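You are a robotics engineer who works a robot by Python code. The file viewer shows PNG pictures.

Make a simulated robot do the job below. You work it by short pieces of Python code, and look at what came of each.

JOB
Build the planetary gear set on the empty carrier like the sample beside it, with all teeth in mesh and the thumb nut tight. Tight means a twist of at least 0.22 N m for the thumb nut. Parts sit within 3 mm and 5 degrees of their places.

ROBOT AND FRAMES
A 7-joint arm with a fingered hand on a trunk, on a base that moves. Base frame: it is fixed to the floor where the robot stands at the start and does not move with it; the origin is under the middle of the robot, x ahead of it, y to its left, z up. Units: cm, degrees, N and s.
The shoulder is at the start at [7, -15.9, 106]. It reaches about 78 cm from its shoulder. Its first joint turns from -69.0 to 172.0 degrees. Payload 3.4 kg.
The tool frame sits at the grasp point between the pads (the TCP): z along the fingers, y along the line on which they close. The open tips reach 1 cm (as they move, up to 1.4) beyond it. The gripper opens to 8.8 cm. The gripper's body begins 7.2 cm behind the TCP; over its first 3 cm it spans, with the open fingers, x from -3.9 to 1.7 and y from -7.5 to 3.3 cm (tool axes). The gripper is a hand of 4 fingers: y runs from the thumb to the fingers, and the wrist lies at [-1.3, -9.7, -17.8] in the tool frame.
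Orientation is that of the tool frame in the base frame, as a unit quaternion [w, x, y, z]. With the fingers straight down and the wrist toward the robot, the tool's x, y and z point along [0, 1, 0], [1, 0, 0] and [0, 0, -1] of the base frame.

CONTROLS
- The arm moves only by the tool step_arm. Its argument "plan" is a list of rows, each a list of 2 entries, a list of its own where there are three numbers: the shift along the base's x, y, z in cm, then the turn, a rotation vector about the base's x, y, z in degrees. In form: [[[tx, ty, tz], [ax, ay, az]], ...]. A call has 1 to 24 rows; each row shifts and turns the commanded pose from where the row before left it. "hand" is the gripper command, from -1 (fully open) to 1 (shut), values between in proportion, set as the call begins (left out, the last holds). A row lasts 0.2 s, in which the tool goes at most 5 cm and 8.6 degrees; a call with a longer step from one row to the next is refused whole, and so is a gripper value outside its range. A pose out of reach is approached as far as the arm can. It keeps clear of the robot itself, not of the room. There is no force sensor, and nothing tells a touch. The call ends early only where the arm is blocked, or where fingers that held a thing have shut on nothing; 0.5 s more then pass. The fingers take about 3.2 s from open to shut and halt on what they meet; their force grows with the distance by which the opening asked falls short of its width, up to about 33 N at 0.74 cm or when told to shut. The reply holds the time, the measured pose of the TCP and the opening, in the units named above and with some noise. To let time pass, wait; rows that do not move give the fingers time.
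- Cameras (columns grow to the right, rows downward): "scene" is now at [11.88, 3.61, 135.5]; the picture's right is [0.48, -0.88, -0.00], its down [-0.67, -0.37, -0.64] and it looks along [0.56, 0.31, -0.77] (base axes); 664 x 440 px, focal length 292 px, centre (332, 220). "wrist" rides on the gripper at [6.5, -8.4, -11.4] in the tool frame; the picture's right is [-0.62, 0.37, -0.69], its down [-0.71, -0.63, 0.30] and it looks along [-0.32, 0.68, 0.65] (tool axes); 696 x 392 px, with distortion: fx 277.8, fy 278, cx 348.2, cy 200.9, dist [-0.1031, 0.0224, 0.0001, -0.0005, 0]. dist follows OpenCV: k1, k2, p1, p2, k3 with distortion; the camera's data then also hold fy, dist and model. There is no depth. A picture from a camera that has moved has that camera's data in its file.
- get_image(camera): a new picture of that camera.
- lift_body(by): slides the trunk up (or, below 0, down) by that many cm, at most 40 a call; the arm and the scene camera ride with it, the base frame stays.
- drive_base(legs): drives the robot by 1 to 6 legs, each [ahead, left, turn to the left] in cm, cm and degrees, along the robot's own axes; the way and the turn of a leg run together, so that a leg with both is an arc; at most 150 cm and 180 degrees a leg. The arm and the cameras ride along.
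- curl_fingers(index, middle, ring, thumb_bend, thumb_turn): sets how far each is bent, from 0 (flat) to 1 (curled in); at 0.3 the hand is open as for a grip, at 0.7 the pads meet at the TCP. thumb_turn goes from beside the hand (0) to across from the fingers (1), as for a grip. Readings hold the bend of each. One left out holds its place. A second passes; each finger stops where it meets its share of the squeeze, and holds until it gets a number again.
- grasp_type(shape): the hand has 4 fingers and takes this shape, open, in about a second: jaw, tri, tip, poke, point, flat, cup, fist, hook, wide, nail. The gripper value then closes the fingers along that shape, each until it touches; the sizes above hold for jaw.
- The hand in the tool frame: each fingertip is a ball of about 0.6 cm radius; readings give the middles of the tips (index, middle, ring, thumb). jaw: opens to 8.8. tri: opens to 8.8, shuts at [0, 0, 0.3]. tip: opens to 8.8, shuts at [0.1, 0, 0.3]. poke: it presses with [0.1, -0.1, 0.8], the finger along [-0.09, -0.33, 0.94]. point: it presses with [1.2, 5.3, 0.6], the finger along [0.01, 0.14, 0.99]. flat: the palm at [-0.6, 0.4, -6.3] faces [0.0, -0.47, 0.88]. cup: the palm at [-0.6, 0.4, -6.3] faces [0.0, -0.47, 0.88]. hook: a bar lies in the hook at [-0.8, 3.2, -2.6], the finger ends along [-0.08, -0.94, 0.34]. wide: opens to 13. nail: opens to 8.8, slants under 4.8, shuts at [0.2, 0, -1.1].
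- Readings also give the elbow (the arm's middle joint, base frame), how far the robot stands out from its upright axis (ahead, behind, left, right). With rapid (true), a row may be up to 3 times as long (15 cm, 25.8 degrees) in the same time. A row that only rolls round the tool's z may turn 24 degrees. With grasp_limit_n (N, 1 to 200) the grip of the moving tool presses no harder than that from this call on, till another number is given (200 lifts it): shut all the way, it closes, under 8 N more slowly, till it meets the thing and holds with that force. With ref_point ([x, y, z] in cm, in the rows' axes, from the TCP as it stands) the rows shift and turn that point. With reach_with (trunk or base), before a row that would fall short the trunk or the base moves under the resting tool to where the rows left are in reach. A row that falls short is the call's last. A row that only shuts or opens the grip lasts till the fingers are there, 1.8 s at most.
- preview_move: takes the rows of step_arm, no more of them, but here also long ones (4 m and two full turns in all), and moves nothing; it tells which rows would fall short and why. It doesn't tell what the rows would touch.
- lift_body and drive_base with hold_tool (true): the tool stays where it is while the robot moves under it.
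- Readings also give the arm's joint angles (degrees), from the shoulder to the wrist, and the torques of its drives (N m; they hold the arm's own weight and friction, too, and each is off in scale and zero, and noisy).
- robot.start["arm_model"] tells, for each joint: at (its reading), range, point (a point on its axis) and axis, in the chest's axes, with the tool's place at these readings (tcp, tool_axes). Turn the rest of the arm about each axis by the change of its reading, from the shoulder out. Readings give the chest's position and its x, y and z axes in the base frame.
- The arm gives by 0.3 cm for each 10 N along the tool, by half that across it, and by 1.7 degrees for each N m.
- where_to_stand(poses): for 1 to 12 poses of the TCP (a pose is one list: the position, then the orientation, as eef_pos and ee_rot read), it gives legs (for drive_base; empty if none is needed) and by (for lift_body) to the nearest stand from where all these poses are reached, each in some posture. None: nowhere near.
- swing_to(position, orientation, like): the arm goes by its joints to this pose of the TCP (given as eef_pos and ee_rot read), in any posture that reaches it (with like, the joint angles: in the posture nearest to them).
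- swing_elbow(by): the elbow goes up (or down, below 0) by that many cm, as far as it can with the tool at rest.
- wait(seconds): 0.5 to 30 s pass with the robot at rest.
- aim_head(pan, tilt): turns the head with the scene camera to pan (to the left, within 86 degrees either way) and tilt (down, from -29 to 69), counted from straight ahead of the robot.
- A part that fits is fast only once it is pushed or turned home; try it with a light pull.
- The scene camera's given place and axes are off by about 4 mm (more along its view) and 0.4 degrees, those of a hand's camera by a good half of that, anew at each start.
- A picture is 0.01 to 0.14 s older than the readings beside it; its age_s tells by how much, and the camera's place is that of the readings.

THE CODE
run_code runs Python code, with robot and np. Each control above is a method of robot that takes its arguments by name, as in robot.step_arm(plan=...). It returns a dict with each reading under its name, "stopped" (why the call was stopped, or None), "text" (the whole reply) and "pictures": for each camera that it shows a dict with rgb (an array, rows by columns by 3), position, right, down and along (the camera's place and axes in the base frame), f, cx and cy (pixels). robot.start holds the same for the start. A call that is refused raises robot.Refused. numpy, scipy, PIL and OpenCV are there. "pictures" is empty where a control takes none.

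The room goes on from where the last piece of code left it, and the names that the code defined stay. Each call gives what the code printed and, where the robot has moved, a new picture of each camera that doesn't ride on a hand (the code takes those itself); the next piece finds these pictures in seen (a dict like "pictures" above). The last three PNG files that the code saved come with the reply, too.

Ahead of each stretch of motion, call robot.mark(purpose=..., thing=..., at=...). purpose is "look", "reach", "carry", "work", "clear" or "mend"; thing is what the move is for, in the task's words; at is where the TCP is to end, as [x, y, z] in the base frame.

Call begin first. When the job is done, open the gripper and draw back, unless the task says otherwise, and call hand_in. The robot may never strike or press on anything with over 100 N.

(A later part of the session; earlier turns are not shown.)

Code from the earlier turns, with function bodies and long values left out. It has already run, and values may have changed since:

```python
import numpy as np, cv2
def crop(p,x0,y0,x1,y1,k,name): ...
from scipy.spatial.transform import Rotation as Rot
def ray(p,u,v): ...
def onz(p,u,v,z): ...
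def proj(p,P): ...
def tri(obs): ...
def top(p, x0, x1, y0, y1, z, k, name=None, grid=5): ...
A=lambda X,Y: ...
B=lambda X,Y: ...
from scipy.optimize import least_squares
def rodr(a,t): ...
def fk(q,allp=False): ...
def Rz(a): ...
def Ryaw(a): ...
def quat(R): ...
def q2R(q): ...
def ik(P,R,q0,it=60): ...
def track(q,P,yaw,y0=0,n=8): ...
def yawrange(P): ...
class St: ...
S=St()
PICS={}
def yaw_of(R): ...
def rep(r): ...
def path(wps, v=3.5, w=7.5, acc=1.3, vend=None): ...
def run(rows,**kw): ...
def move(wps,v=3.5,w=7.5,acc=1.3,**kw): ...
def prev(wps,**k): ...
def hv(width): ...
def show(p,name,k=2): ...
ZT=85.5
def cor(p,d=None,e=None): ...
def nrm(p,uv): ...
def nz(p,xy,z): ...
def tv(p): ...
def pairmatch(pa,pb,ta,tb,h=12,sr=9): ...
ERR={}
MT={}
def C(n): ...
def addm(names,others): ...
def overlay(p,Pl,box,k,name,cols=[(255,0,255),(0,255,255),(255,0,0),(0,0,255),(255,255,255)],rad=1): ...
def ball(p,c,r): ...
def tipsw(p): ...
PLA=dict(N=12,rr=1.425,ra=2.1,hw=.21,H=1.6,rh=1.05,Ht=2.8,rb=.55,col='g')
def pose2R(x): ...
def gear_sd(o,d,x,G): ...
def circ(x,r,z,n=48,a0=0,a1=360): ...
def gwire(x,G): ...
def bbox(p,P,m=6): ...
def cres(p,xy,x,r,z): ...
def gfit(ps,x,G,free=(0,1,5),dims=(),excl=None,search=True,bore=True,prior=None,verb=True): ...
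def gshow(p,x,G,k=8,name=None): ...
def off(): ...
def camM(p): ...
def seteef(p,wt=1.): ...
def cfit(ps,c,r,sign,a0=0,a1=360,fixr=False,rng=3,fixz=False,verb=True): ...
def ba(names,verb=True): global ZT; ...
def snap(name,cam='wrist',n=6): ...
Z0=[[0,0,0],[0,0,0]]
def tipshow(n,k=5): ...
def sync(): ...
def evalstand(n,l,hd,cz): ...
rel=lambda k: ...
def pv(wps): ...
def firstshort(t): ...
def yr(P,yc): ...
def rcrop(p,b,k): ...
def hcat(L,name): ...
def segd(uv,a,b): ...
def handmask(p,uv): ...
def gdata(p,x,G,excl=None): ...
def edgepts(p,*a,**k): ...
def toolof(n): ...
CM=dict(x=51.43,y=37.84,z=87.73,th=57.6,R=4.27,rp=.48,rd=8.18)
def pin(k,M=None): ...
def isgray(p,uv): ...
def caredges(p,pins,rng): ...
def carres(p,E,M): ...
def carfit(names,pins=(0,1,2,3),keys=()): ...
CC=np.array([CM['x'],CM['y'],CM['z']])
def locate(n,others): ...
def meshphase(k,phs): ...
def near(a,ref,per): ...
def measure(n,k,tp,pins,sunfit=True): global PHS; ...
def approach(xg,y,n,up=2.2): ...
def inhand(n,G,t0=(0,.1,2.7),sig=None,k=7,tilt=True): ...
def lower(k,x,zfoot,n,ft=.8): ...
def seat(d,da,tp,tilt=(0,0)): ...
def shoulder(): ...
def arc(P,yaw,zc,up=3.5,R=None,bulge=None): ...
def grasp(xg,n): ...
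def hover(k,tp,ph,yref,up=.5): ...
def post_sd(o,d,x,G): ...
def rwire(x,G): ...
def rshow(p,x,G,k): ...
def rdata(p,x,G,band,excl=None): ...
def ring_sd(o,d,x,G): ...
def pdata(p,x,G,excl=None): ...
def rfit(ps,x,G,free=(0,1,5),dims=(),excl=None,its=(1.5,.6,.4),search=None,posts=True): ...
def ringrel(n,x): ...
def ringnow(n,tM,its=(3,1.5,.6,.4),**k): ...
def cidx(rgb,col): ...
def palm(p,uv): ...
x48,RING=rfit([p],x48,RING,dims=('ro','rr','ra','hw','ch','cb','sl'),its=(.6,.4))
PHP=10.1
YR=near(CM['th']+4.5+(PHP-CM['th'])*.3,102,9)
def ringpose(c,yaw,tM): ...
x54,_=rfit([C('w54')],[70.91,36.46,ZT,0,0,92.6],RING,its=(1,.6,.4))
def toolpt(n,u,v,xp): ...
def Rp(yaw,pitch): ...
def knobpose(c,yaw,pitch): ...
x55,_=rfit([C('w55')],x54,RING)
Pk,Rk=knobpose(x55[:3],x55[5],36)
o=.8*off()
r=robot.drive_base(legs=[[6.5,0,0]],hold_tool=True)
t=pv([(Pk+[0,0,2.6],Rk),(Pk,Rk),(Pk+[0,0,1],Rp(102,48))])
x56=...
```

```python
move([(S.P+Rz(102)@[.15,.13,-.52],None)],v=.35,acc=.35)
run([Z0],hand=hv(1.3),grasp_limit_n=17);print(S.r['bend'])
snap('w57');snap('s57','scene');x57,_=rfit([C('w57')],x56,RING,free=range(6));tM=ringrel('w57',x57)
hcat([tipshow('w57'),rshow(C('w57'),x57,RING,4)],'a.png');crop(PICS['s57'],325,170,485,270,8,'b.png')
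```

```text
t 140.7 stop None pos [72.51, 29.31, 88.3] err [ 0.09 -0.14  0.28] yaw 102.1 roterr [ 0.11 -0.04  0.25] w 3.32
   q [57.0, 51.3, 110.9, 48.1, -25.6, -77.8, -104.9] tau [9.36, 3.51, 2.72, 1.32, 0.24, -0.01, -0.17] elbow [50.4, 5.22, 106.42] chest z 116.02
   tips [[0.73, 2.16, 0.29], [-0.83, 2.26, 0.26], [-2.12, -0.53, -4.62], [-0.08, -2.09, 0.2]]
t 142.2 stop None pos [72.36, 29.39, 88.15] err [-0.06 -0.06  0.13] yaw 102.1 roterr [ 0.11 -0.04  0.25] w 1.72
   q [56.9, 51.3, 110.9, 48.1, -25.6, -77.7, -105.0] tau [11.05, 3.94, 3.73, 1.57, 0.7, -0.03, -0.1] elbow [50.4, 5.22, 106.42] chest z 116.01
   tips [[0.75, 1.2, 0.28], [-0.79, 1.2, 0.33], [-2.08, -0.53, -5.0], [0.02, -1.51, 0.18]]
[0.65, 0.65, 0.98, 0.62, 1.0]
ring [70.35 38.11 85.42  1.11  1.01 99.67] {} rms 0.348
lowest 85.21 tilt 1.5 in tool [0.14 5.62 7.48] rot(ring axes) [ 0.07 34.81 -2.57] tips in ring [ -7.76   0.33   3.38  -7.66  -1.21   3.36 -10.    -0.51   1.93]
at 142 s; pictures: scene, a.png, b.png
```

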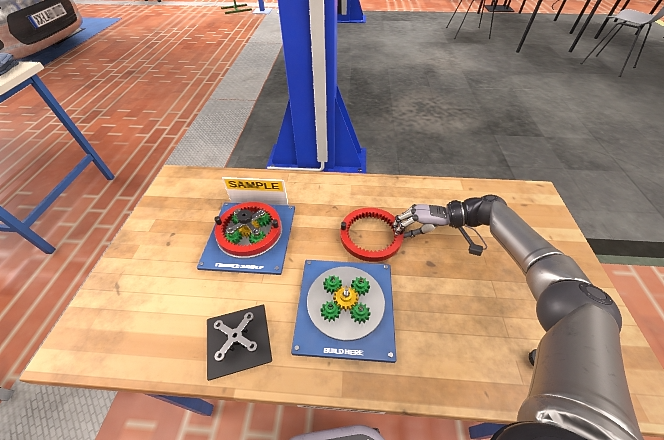

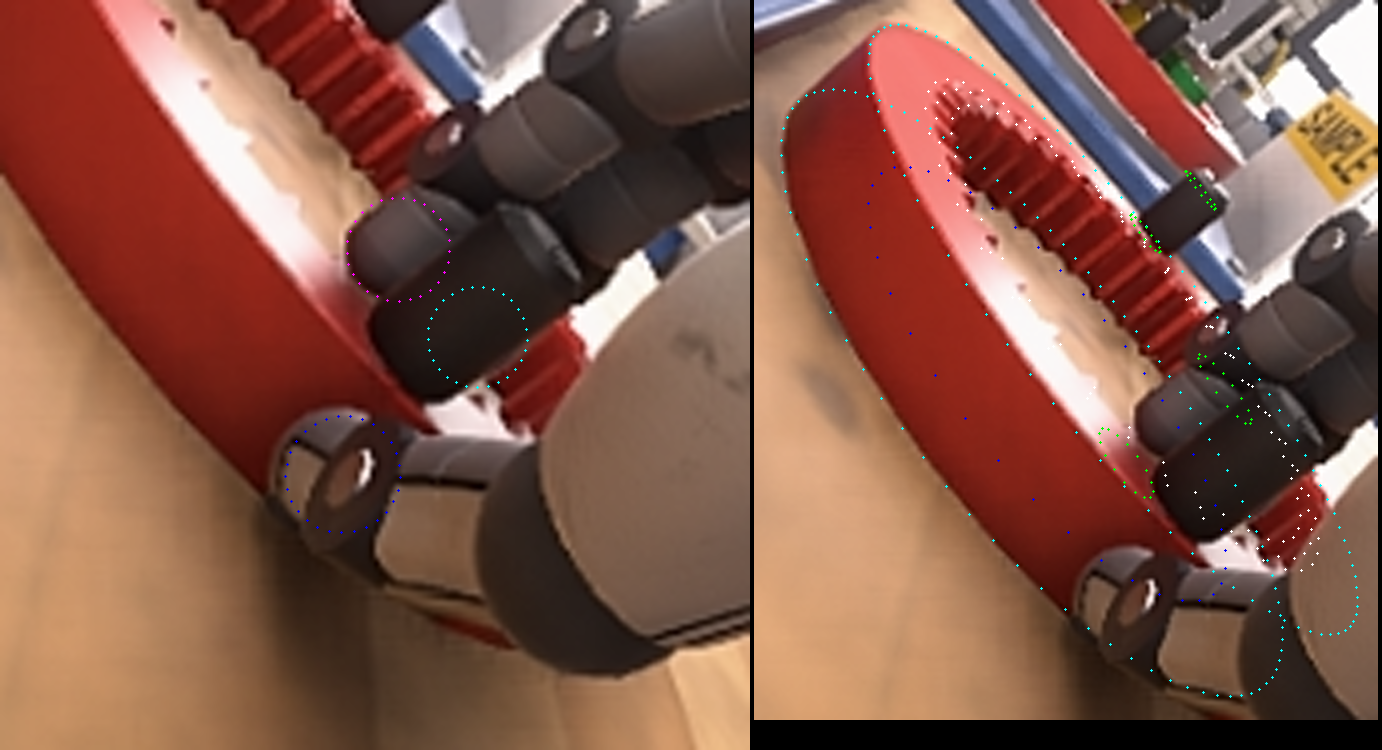

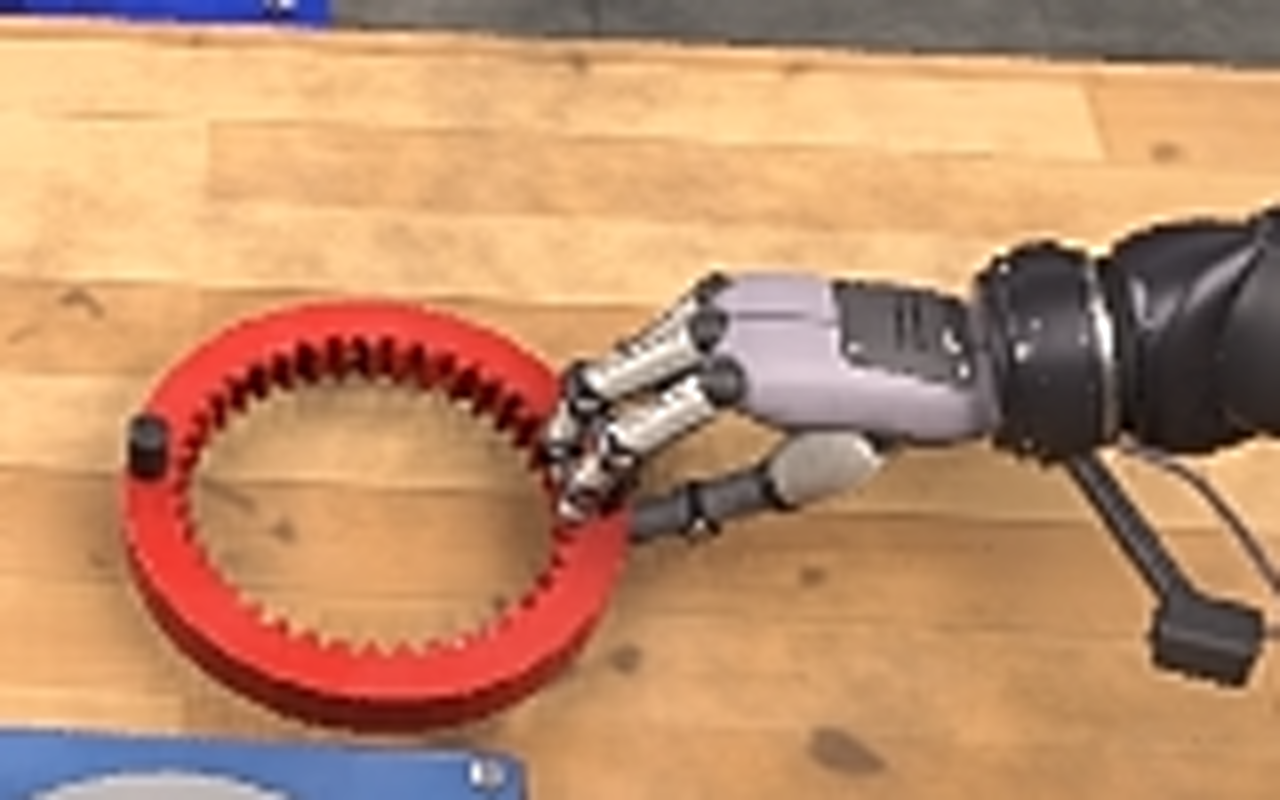

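```python
robot.mark(purpose='carry',thing='ring gear',at=list(knobpose(CC,102,45)[0]))
move([(S.P+[0,0,1.3],Rp(102,45))],v=.5,w=3.2,acc=.3);print(S.r['bend'])
snap('w58');snap('s58','scene')
def exh(p,uv):
    if p['cam']=='wrist':
        c=p['rgb'][uv[:,1].astype(int),uv[:,0].astype(int)].astype(int)
        g=cv2.dilate((p['rgb'].min(2)>185).astype(np.uint8),np.ones((5,5)))
        return g[uv[:,1].astype(int),uv[:,0].astype(int)]>0
    r=p['r'];R=q2R(r['ee_rot']);P=np.array(r['eef_pos']);T=np.array(r['fingertips']);m=np.zeros(len(uv),bool)
    for a,b,rad in[(T[0],(.8,3.2,-2.3),1.1),(T[1],(-.8,3.8,-2.3),1.2),(T[3],(0,-3,-3.3),1),((-1,2.5,-3.5),(-1,-2,-8),2.9),((-1,-2,-8),(-1.3,-9.7,-17.8),4),((6.5,-8.4,-11.4),(0,-7.5,-14),2)]:
        Q=P+np.array([a,b])@R.T;u=proj(p,Q);m|=segd(uv,u[0],u[1])<rad*p['f']/((Q[0]-p['position'])@p['along'])+1
    return m
def sfix(n):
    # register a scene picture on the bench's grain
    addm([n],['s10','s0'])
    def res(e):
        c=cor(PICS[n],None,e);R=[e/[.3,.3,.2,.2,.2,.3]]
        for (a,b),(xa,xb,L) in MT.items():
            if a==n:
                r=np.einsum('nij,nj->ni',L,(nz(c,xa,ZT)-nz(C(b),xb,ZT))[:,:2]).ravel()/.06;R.append(r/(1+r*r/4)**.35)
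        return np.concatenate(R)
    o=least_squares(res,np.zeros(6));ERR[n]=o.x;print('sfix',o.x,len(o.fun))
sfix('s57');sfix('s58')
x57,_=rfit([C('w57'),C('s57')],x55,RING,free=range(6),excl=exh,posts=False);tM=ringrel('w57',x57)
x58,_=rfit([C('w58'),C('s58')],x57+[0,0,1,0,0,0],RING,free=range(6),excl=exh,posts=False,its=(3,1.5,.6,.4));tM=ringrel('w58',x58)
hcat([rshow(C('w58'),x58,RING,4),rshow(C('s58'),x58,RING,9)],'a.png');show(PICS['w58'],'b.png')
```

```text
t 143.6 stop None pos [72.54, 29.39, 89.16] err [ 0.12 -0.06 -0.16] yaw 101.9 roterr [-0.29 -0.33 -0.19] w 1.43
   q [55.2, 48.5, 113.7, 41.6, -19.4, -84.0, -108.6] tau [12.62, 3.99, 4.98, 1.53, 1.61, -0.53, -0.06] elbow [50.35, 6.28, 105.43] chest z 116.01
   tips [[0.75, 1.2, 0.28], [-0.7, 1.31, 0.35], [-2.09, -0.41, -5.41], [0.05, -1.58, 0.28]]
[0.65, 0.63, 1.0, 0.62, 1.0]
sfix [-0.01  0.02 -0.01 -0.03  0.01 -0.01] 1038
sfix [-0.02  0.01 -0.01 -0.02  0.   -0.  ] 1068
ring [ 70.84  36.47  86.02  -0.07  -0.64 101.89] {} rms 0.244
lowest 85.93 tilt 0.6 in tool [0.01 4.6  5.99] rot(ring axes) [-0.58 36.29  0.01] tips in ring [-6.12  0.7   2.6  -6.09 -0.84  2.55 -8.36 -0.02  1.07]
ring [ 70.73  36.45  86.58  -1.68   0.15 103.51] {} rms 0.263
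lowest 86.35 tilt 1.7 in tool [0.34 3.37 6.95] rot(ring axes) [ 1.4  46.25  1.32] tips in ring [-6.3   0.64  3.04 -6.22 -0.81  3.09 -8.24 -0.03  1.04]
at 144 s; pictures: scene, a.png, b.png
```

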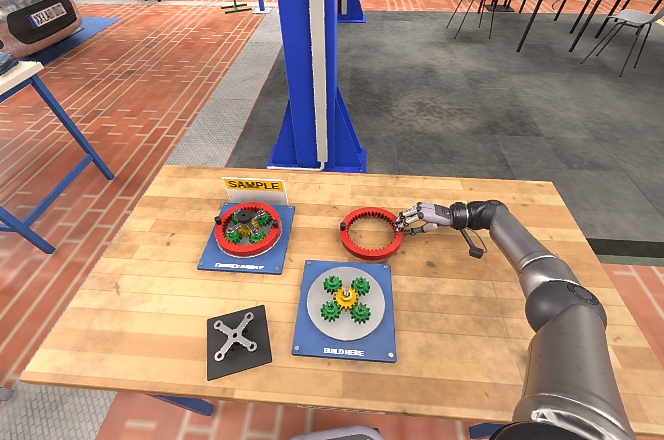

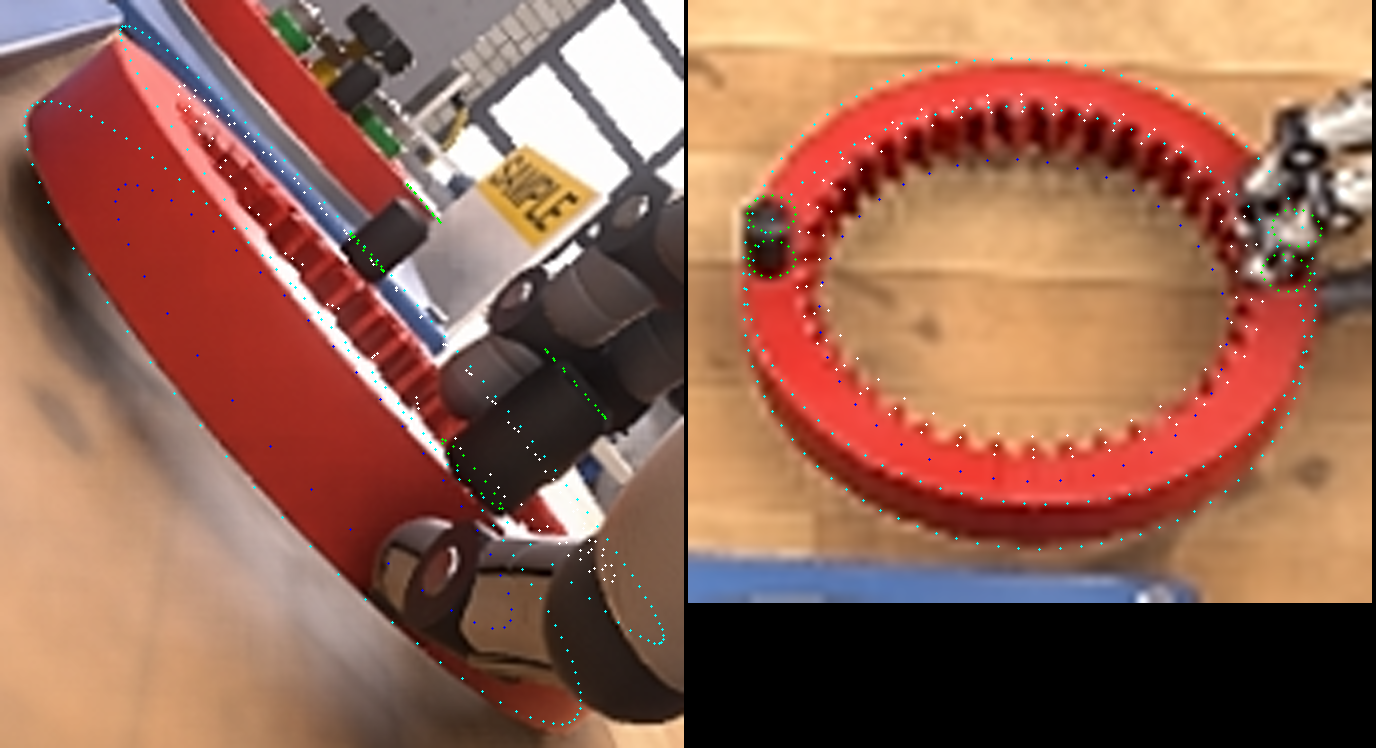

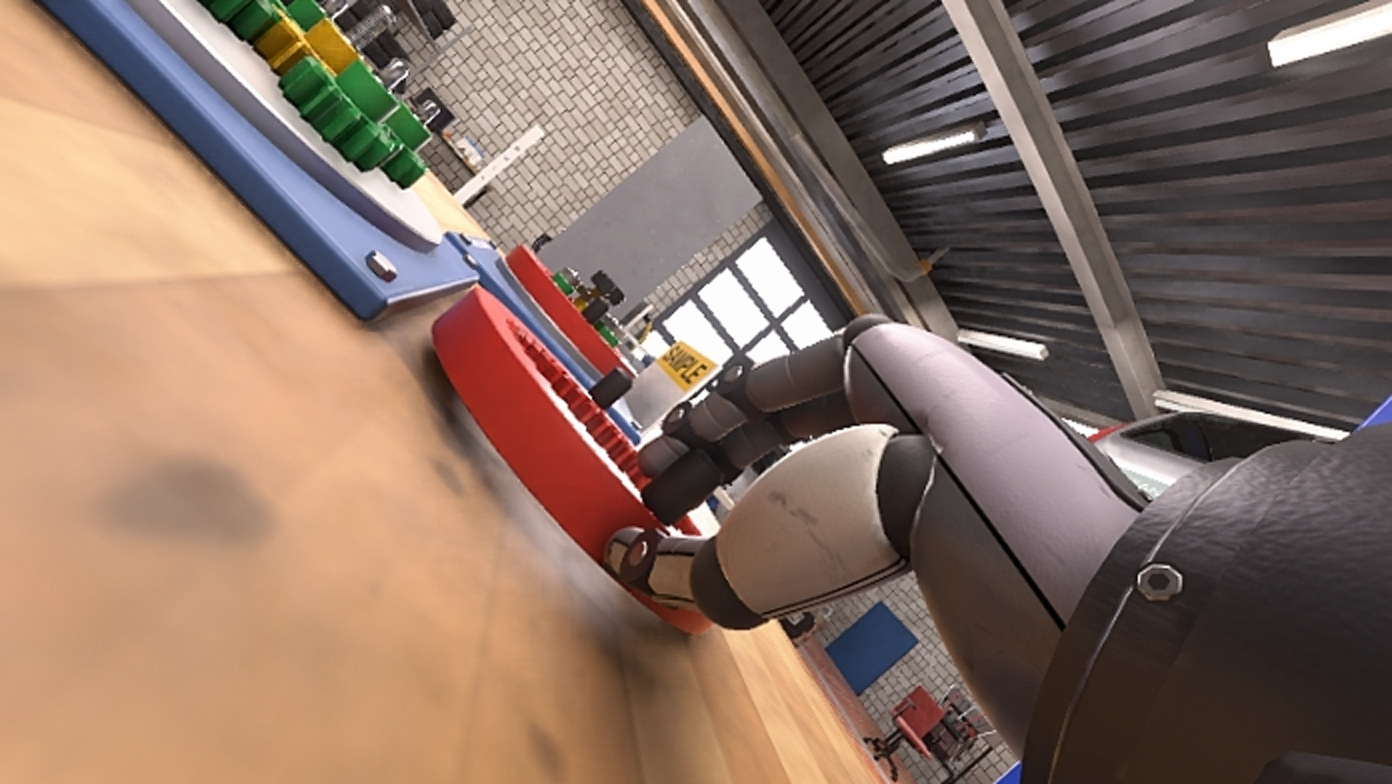

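```python
move([(S.P+[0,0,.7],Rp(102,47))],v=.5,w=3.2,acc=.3)
snap('w59')
rep(robot.wait(seconds=2.0))
snap('w60');snap('s60','scene');sfix('s60')
x60,_=rfit([C('w60'),C('s60')],x58+[0,0,.9,1.5,0,0],RING,free=range(6),excl=exh,posts=False,its=(3,1.5,.6,.4));tM=ringrel('w60',x60)
hcat([cv2.resize(PICS[n]['rgb'][120:330,200:400],None,fx=2.6,fy=2.6,interpolation=cv2.INTER_CUBIC) for n in('w58','w59','w60')],'a.png')
hcat([rshow(C('w60'),x60,RING,4),rshow(C('s60'),x60,RING,9)],'b.png')
```

```text
t 145.8 stop None pos [72.36, 29.5, 90.09] err [-0.06  0.05  0.07] yaw 102.0 roterr [ 0.17 -0.17 -0.07] w 1.46
   q [54.6, 48.9, 114.5, 42.3, -17.5, -84.8, -108.7] tau [12.54, 4.89, 4.73, 1.94, 1.64, -0.5, -0.07] elbow [50.16, 5.95, 104.84] chest z 116.01
   tips [[0.75, 1.2, 0.28], [-0.78, 1.15, 0.44], [-2.2, -0.4, -5.41], [0.09, -1.73, 0.25]]
t 147.8 stop None pos [72.36, 29.49, 90.08] err [-0.06  0.04  0.06] yaw 102.0 roterr [ 0.07 -0.18 -0.06] w 1.51
   q [54.6, 48.9, 114.5, 42.2, -17.5, -84.8, -108.7] tau [13.06, 4.41, 4.97, 1.85, 1.65, -0.54, -0.09] elbow [50.16, 5.95, 104.84] chest z 116.01
   tips [[0.78, 1.16, 0.28], [-0.84, 1.35, 0.41], [-2.22, -0.52, -5.18], [0.07, -1.54, 0.2]]
sfix [-0.02  0.01 -0.01 -0.03  0.01 -0.  ] 1062
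ring [ 71.19  36.66  87.52  -1.62   1.38 105.42] {} rms 0.299
lowest 87.23 tilt 2.1 in tool [-0.33  3.07  7.05] rot(ring axes) [ 3.24 48.25  2.51] tips in ring [-6.24  1.59  3.04 -6.12 -0.04  3.15 -8.14  0.93  1.1 ]
at 148 s; pictures: scene, a.png, b.png
```

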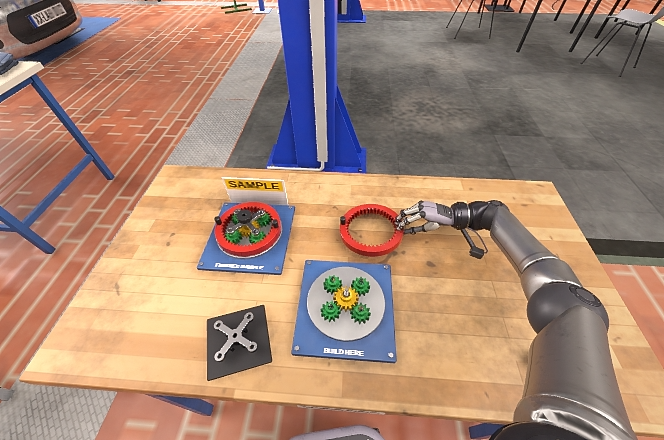

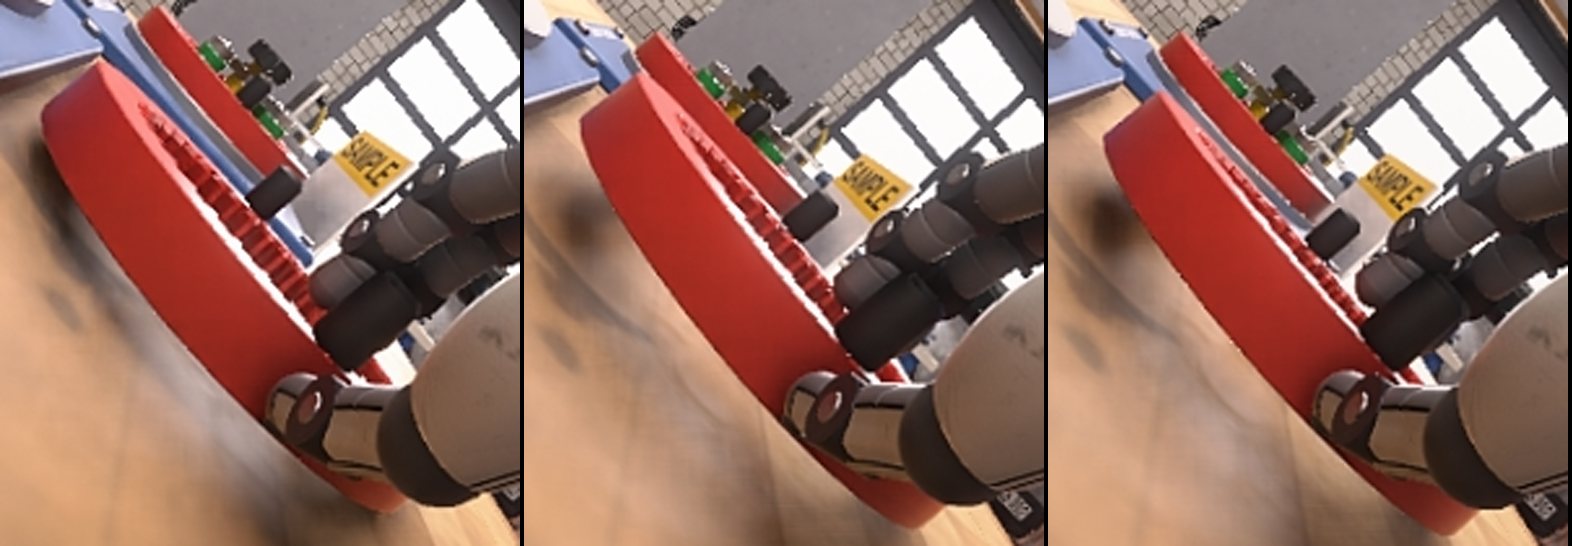

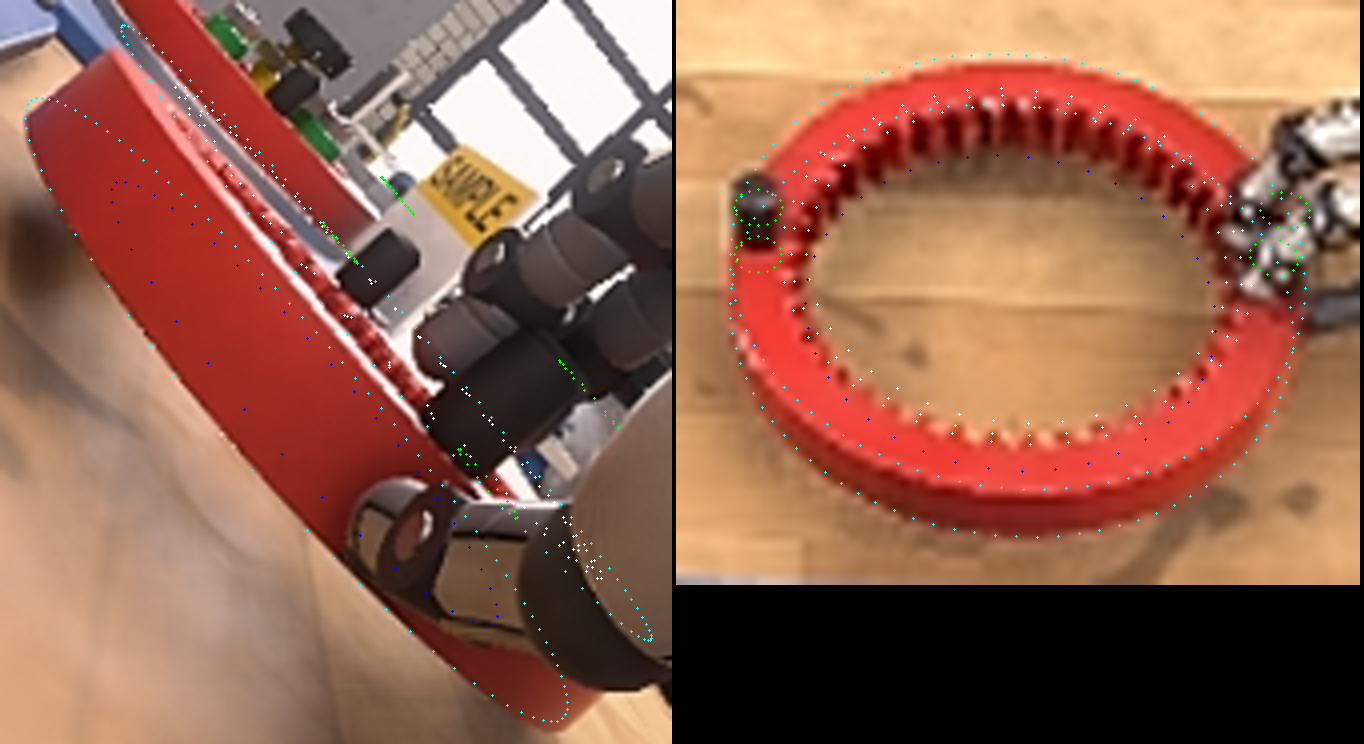

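```python
xsm,_=rfit([C('w28'),C('s34'),C('w10')],[64.3,68,87.85,0,0,102],RING,posts=False,its=(3,1.5,.6))
_exh=exh
def exh(p,uv):
    m=_exh(p,uv);xy=nrm(p,uv);d=p['along']+xy[:,:1]*p['right']+xy[:,1:]*p['down']
    return m|(ring_sd(p['position'],d,xsm,RING)<.4)|side(p,uv,xsm)
def side(p,uv,x):
    m=np.zeros(p['rgb'].shape[:2],np.uint8);cv2.fillConvexPoly(m,cv2.convexHull(proj(p,np.vstack([circ(x,8,-.2),circ(x,8,2.3)])).astype(np.int32)),1)
    return m[uv[:,1].astype(int),uv[:,0].astype(int)]>0
# pixel-space silhouette fit (works at grazing angles too): outer hull + knob marks
def hullres(p,E,x):
    h=cv2.convexHull(proj(p,np.vstack([circ(x,RING['ro']-.02,.02,180),circ(x,RING['ro']-.02,2.0,180)])).astype(np.float32)*16)[:,0]/16.
    a=h.astype(float);b=np.roll(a,-1,0);n=np.stack([(b-a)[:,1],-(b-a)[:,0]],1);n/=np.linalg.norm(n,axis=1)[:,None]
    if np.mean(((a.mean(0)-a)*n).sum(1))>0:n=-n
    return (E@n.T-(a*n).sum(1)).max(1)
def redcontour(p,x,band):
    m=cv2.resize(cidx(p['rgb'],'r').astype(np.float32),None,fx=4,fy=4,interpolation=cv2.INTER_LINEAR)>.55
    E=np.vstack([c[::6,0] for c in cv2.findContours(m.astype(np.uint8),cv2.RETR_LIST,cv2.CHAIN_APPROX_NONE)[0] if len(c)>150]);E=(E+.5)/4
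    E=E[abs(hullres(p,E,x))<band];return E[~exh(p,E)&~handmask(p,E)&~palm(p,E)]
def knob(x,s=1,h=3.0): return x[:3]+pose2R(x)@[s*7.06,0,h]
def hfit(w,s,x,marks=()):
    ps=[C(n) for n in(w,s) if n];x=np.array(x,float);T=tipsw(PICS[w]);P,R=toolof(w);T=P+np.array(PICS[w]['r']['fingertips'])@R.T
    for band in(12,5,2.5):
        Es=[redcontour(p,x,band*(1 if p['cam']=='wrist' else .45)) for p in ps]
        def res(x):
            r=[hullres(p,E,x)/(1. if p['cam']=='wrist' else .5) for p,E in zip(ps,Es)];r=[a/(1+a*a)**.4 for a in r]
            r+=[(proj(C(n),knob(x,sg,h))[0]-uv)/(.25 if n[0]=='w' else .1) for n,sg,h,uv in marks]
            if HELD:t=(T-x[:3])@pose2R(x);r.append([(t[0,1]+t[1,1]+.14)/2/.03])
            return np.concatenate(r)
        o=least_squares(res,x,diff_step=None,jac=lambda x:np.stack([(res(x+d)-res(x-d))/2/d.sum() for d in np.diag([.01,.01,.01,.1,.1,.1])],1),x_scale=[1,1,1,8,8,8],max_nfev=15);x=o.x
    print('hfit',x,[len(E) for E in Es],'med %.2f'%np.median(abs(o.fun)));return x
HELD=True
x58=hfit('w58','s58',x58,[('w58',1,3.,(200+274/2.6,120+191/2.6))]);ringrel('w58',x58)
x60=hfit('w60','s60',np.r_[x60[:3],-3,0,99],[('w60',1,3.,(200+(1334-1048)/2.6,120+234/2.6))]);tM=ringrel('w60',x60)
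hcat([rshow(C('w60'),x60,RING,4),rshow(C('s60'),x60,RING,9)],'b.png')
```

```text
ring [ 62.47  65.88  87.85   0.     0.   102.61] {} rms 0.340
hfit [ 70.79  36.39  86.44  -2.89   0.08 103.51] [173, 95] med 0.45
lowest 86.05 tilt 2.9 in tool [0.3  3.22 7.  ] rot(ring axes) [ 1.59 47.43  1.24] tips in ring [-6.3   0.69  3.05 -6.22 -0.76  3.11 -8.2   0.02  1.01]
hfit [71.31 36.64 87.23 -3.86  1.09 96.66] [172, 95] med 0.29
lowest 86.68 tilt 4.0 in tool [-0.44  2.83  7.22] rot(ring axes) [-0.38 50.64 -5.77] tips in ring [-6.51  0.74  3.07 -6.15 -0.85  3.2  -8.21 -0.2   1.07]
at 148 s; pictures: b.png
```

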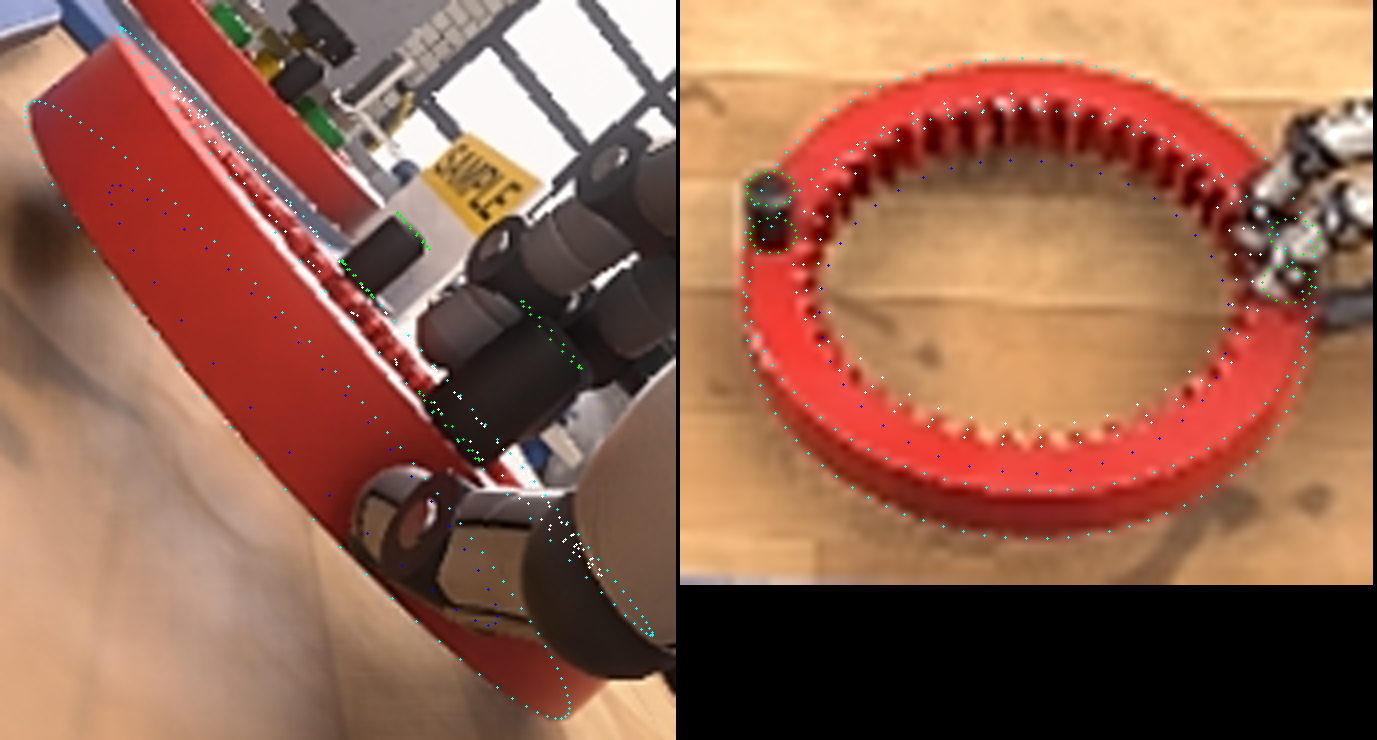

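```python
R1=Rp(104,49.5);t0=np.array([-.25,2.83,7.22])
Ph=CC+[0,0,5.9]-R1@t0
W=[(S.P+[0,0,3.5],Rp(102.5,49.5)),(S.P+[-.6,0,5.6],Rp(102.5,49.5)),(S.P+[-2.2,.1,6.8],Rp(103,49.5)),(S.P+[-5,.3,7.1],Rp(103,49.5)),(Ph+[3,-.2,.5],R1),(Ph,R1)]
t=pv(W+[(Ph-[0,0,5.9],R1)]);print(t)
if t.startswith('every'):
    move(W,v=2.0,acc=.5)
    snap('w61');snap('s61','scene');sfix('s61')
    crop(PICS['w61'],200,120,420,340,5,'a.png');crop(PICS['s61'],280,230,440,350,8,'b.png')
```

```text
every row is in reach
t 152.3 stop None pos [52.82, 30.74, 96.41] err [-0.12  0.05  0.12] yaw 103.9 roterr [ 0.19 -0.16 -0.17] w 1.54
   q [36.8, 87.5, 114.4, 113.7, 1.7, -52.7, -119.7] tau [6.81, 5.6, 5.72, 2.08, 1.22, -0.84, -0.09] elbow [41.08, -7.45, 113.76] chest z 116.02
   tips [[0.78, 1.16, 0.28], [-0.86, 1.33, 0.52], [-2.19, -0.56, -5.06], [0.07, -1.54, 0.2]]
sfix [-0.02  0.01 -0.01 -0.03  0.   -0.01] 1146
at 152 s; pictures: scene, a.png, b.png
```

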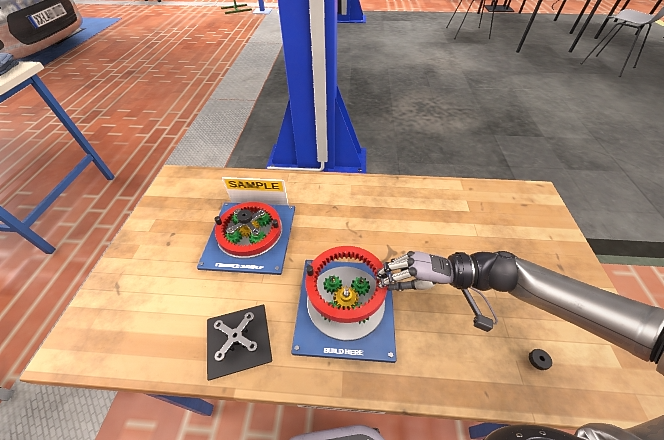

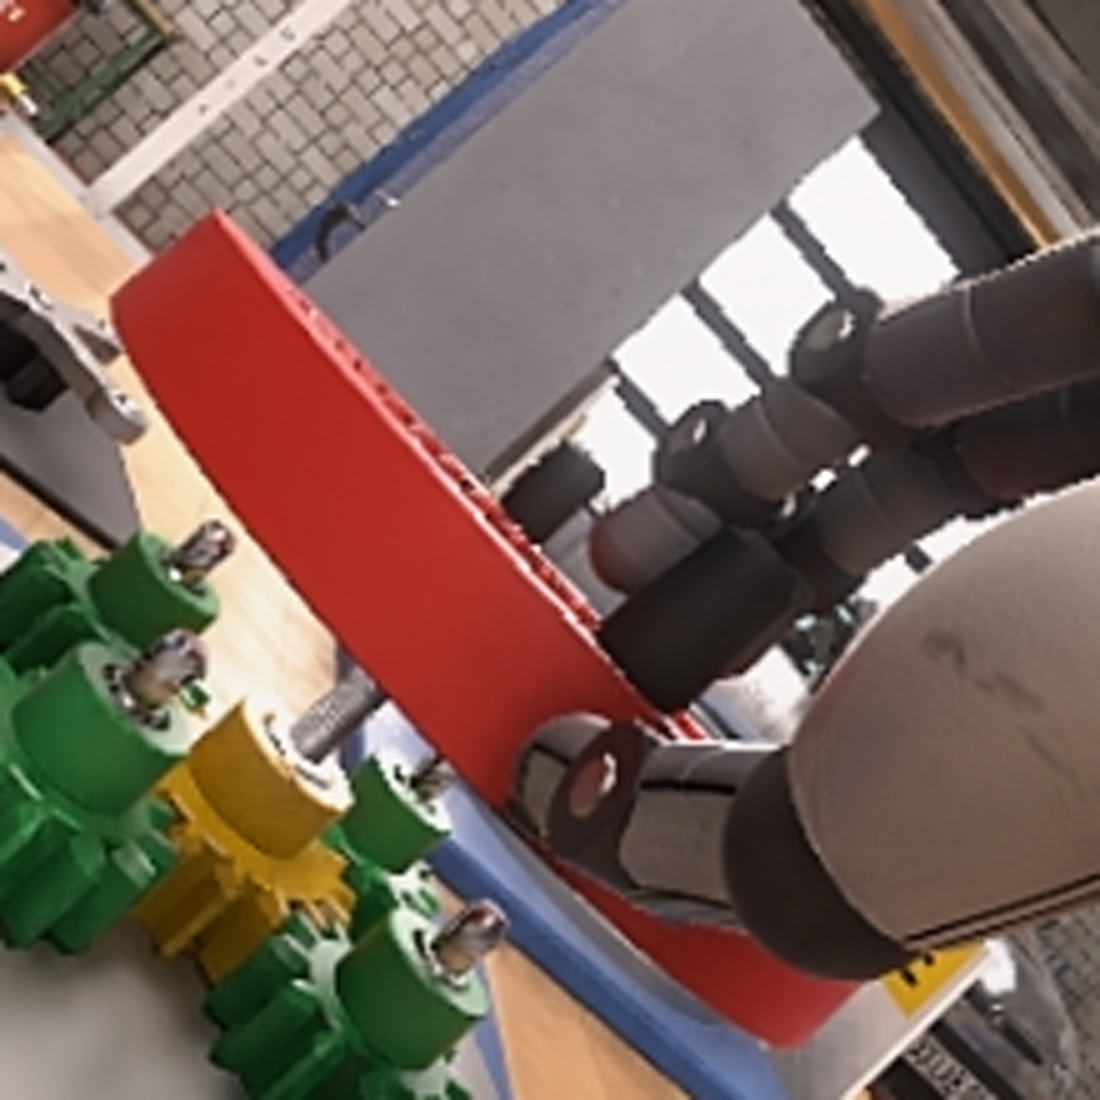

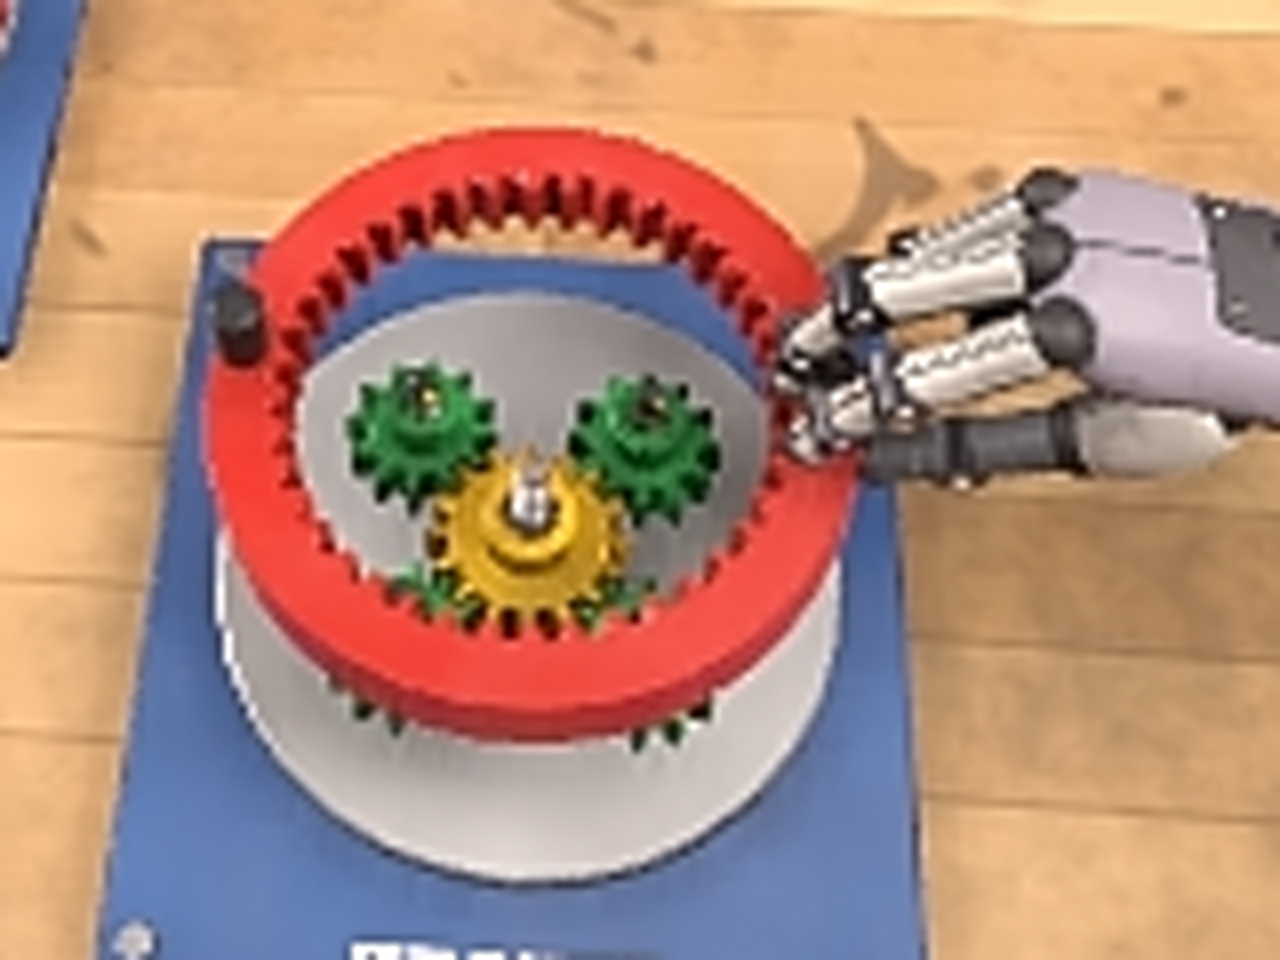

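```python
def guess(n,tM):
    P,R=toolof(n);Rr=R@tM[1];z=Rr[:,2];rv=np.cross([0,0,1],z);rv*=np.degrees(np.arcsin(min(1,np.linalg.norm(rv))))/(np.linalg.norm(rv)+1e-9)
    M=Rot.from_rotvec(rv,degrees=True).as_matrix().T@Rr;return np.r_[P+R@tM[0],rv[:2],np.degrees(np.arctan2(M[1,0],M[0,0]))]
q=C('s60');cfit([q],CC,CM['rd'],-1,fixz=True)
for k in range(4):gfit([q],np.r_[pin(k),0,0,10],PLA,bore=False)
x61=hfit('w61','s61',guess('w61',tM),[('w61',1,3.,(200+553/5,120+492/5))]);tM=ringrel('w61',x61)
p=C('w61')
hcat([overlay(p,[np.vstack([circ(pin(i),1.0,2.7,20) for i in range(4)]+[circ(CC,1.2,2.75,20)]),np.array([pin(i)+[0,0,3.75] for i in range(4)])]+rwire(x61,RING)[:3:2],(200,140,400,340),4,None),rshow(C('s61'),x61,RING,8)],'b.png')
```

```text
circle [51.35 37.8  87.85  8.14] [60] med 0.10
fit [53.74 41.4  87.85  0.    0.   10.24] {} rms 0.248
fit [47.93 40.07 87.85  0.    0.   10.62] {} rms 0.159
fit [49.25 34.23 87.85  0.    0.   10.49] {} rms 0.198
fit [55.08 35.55 87.85  0.    0.    9.23] {} rms 0.247
hfit [51.96 38.02 93.63 -2.93  0.03 95.61] [109, 130] med 0.41
lowest 93.24 tilt 2.9 in tool [-0.9   2.59  7.35] rot(ring axes) [-2.89 52.46 -8.03] tips in ring [-6.66  0.79  3.14 -6.13 -0.79  3.15 -8.24 -0.19  1.06]
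at 152 s; pictures: b.png
```

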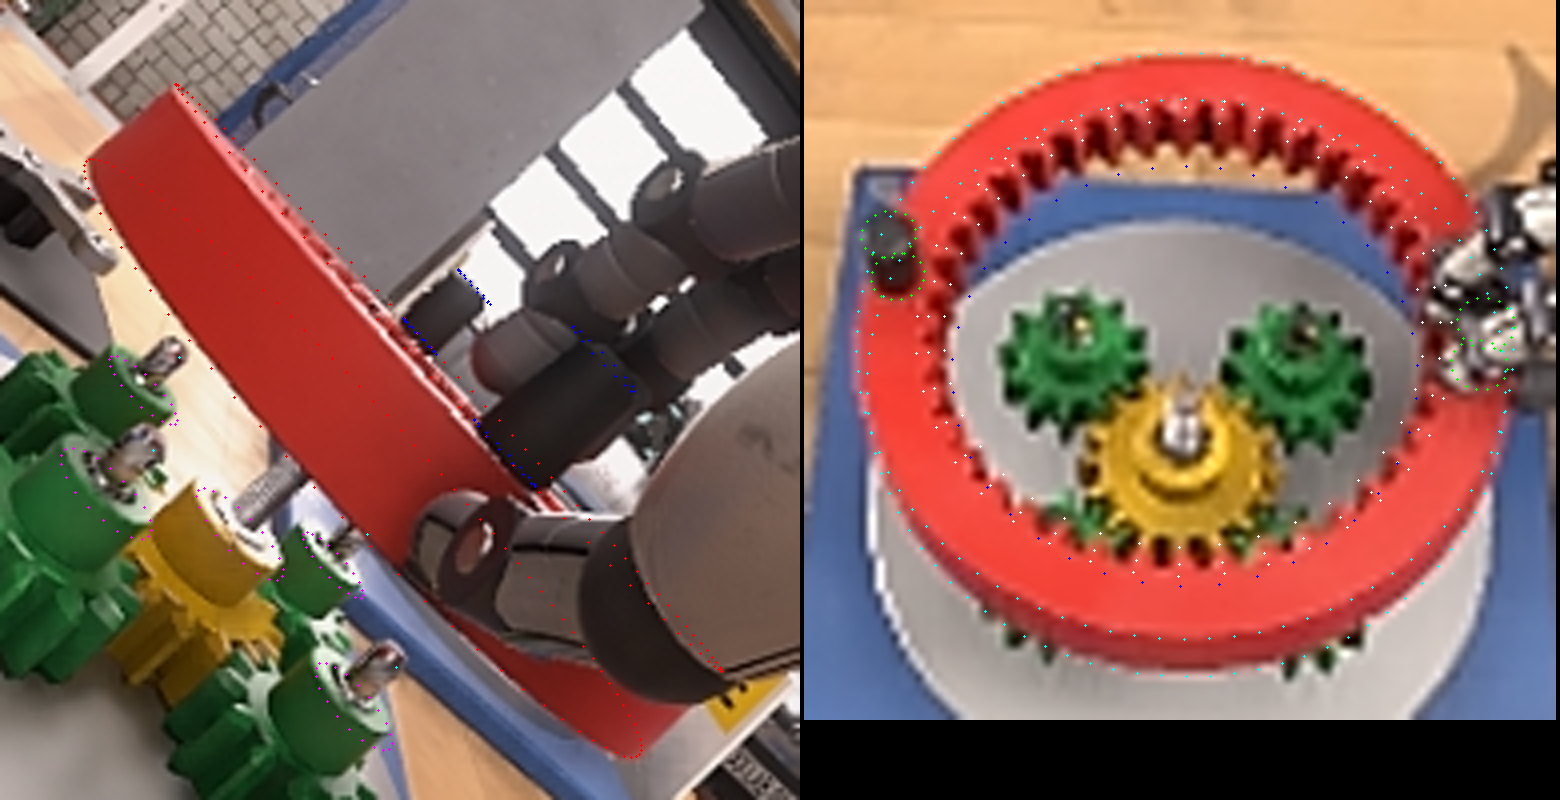

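```python
def wfix(n,ks):
    # register a hand picture on the planets' outlines
    p=C(n);D=[]
    b=bbox(p,np.vstack([circ(pin(k),2.1,z) for k in ks for z in(0,2.7)]),6);U,V=np.meshgrid(np.arange(b[0],b[2])+.5,np.arange(b[1],b[3])+.5);uv=np.stack([U.ravel(),V.ravel()],1);xy=nrm(p,uv)
    im=p['rgb'][b[1]:b[3],b[0]:b[2]];m=cidx(im,'g').ravel();bad=cv2.dilate(((cidx(im,'r')>.5)|(cidx(im,'y')>.5)|(im.min(2)>170)&(im[...,1]>=im[...,0])).astype(np.uint8),np.ones((5,5))).ravel()>0
    def sd(q,xy):d=q['along']+xy[:,:1]*q['right']+xy[:,1:]*q['down'];return np.min([gear_sd(q['position'],d,np.r_[pin(k),0,0,PHP],PLA) for k in range(4)],0)
    k=(abs(sd(p,xy))<.5)&~bad&~handmask(p,uv)&~palm(p,uv)
    f=lambda e:np.r_[1/(1+np.exp(np.clip(sd(cor(PICS[n],None,np.r_[e,0,0,0]),xy[k])/.05,-30,30)))-m[k],e/.1]
    o=least_squares(f,np.zeros(3),loss='soft_l1',f_scale=.5);print('wfix',o.x);return o.x
wfix('w61',(1,2,3))
def ringto(c,yaw,tM,droop=0):
    Rr=Rot.from_rotvec(droop*Rz(yaw)[:,1],degrees=True).as_matrix()@Rz(yaw);R=Rr@tM[1].T;return np.array(c)-R@tM[0],R
def cmdfor(n,P,R):
    Pm,Rm=toolof(n);Pc,Rc=PICS[n]['cmd'];return Pc+P-Pm,R@Rm.T@Rc
P,R=cmdfor('w61',*ringto(CC+[0,0,2.0],YR+.5,tM,.8))
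move([(P+[0,0,1.6],R),(P,R)],v=1.1,w=3,acc=.45)
snap('w62');snap('s62','scene');sfix('s62')
crop(PICS['w62'],200,120,420,340,5,'a.png');crop(PICS['s62'],280,230,440,350,8,'b.png')
```

```text
wfix [ 0.19 -0.12 -0.07]
t 153.9 stop None pos [53.28, 30.77, 92.41] err [0.02 0.18 0.17] yaw 111.2 roterr [-0.01 -0.45 -0.16] w 1.54
   q [37.1, 78.4, 111.7, 102.2, -3.9, -62.5, -121.0] tau [7.02, 5.67, 5.89, 2.41, 1.35, -0.76, -0.13] elbow [43.2, -5.51, 109.91] chest z 116.02
   tips [[0.78, 1.16, 0.28], [-0.86, 1.33, 0.52], [-2.19, -0.56, -5.06], [0.07, -1.54, 0.2]]
sfix [-0.02  0.01 -0.01 -0.02  0.   -0.  ] 1170
at 154 s; pictures: scene, a.png, b.png
```

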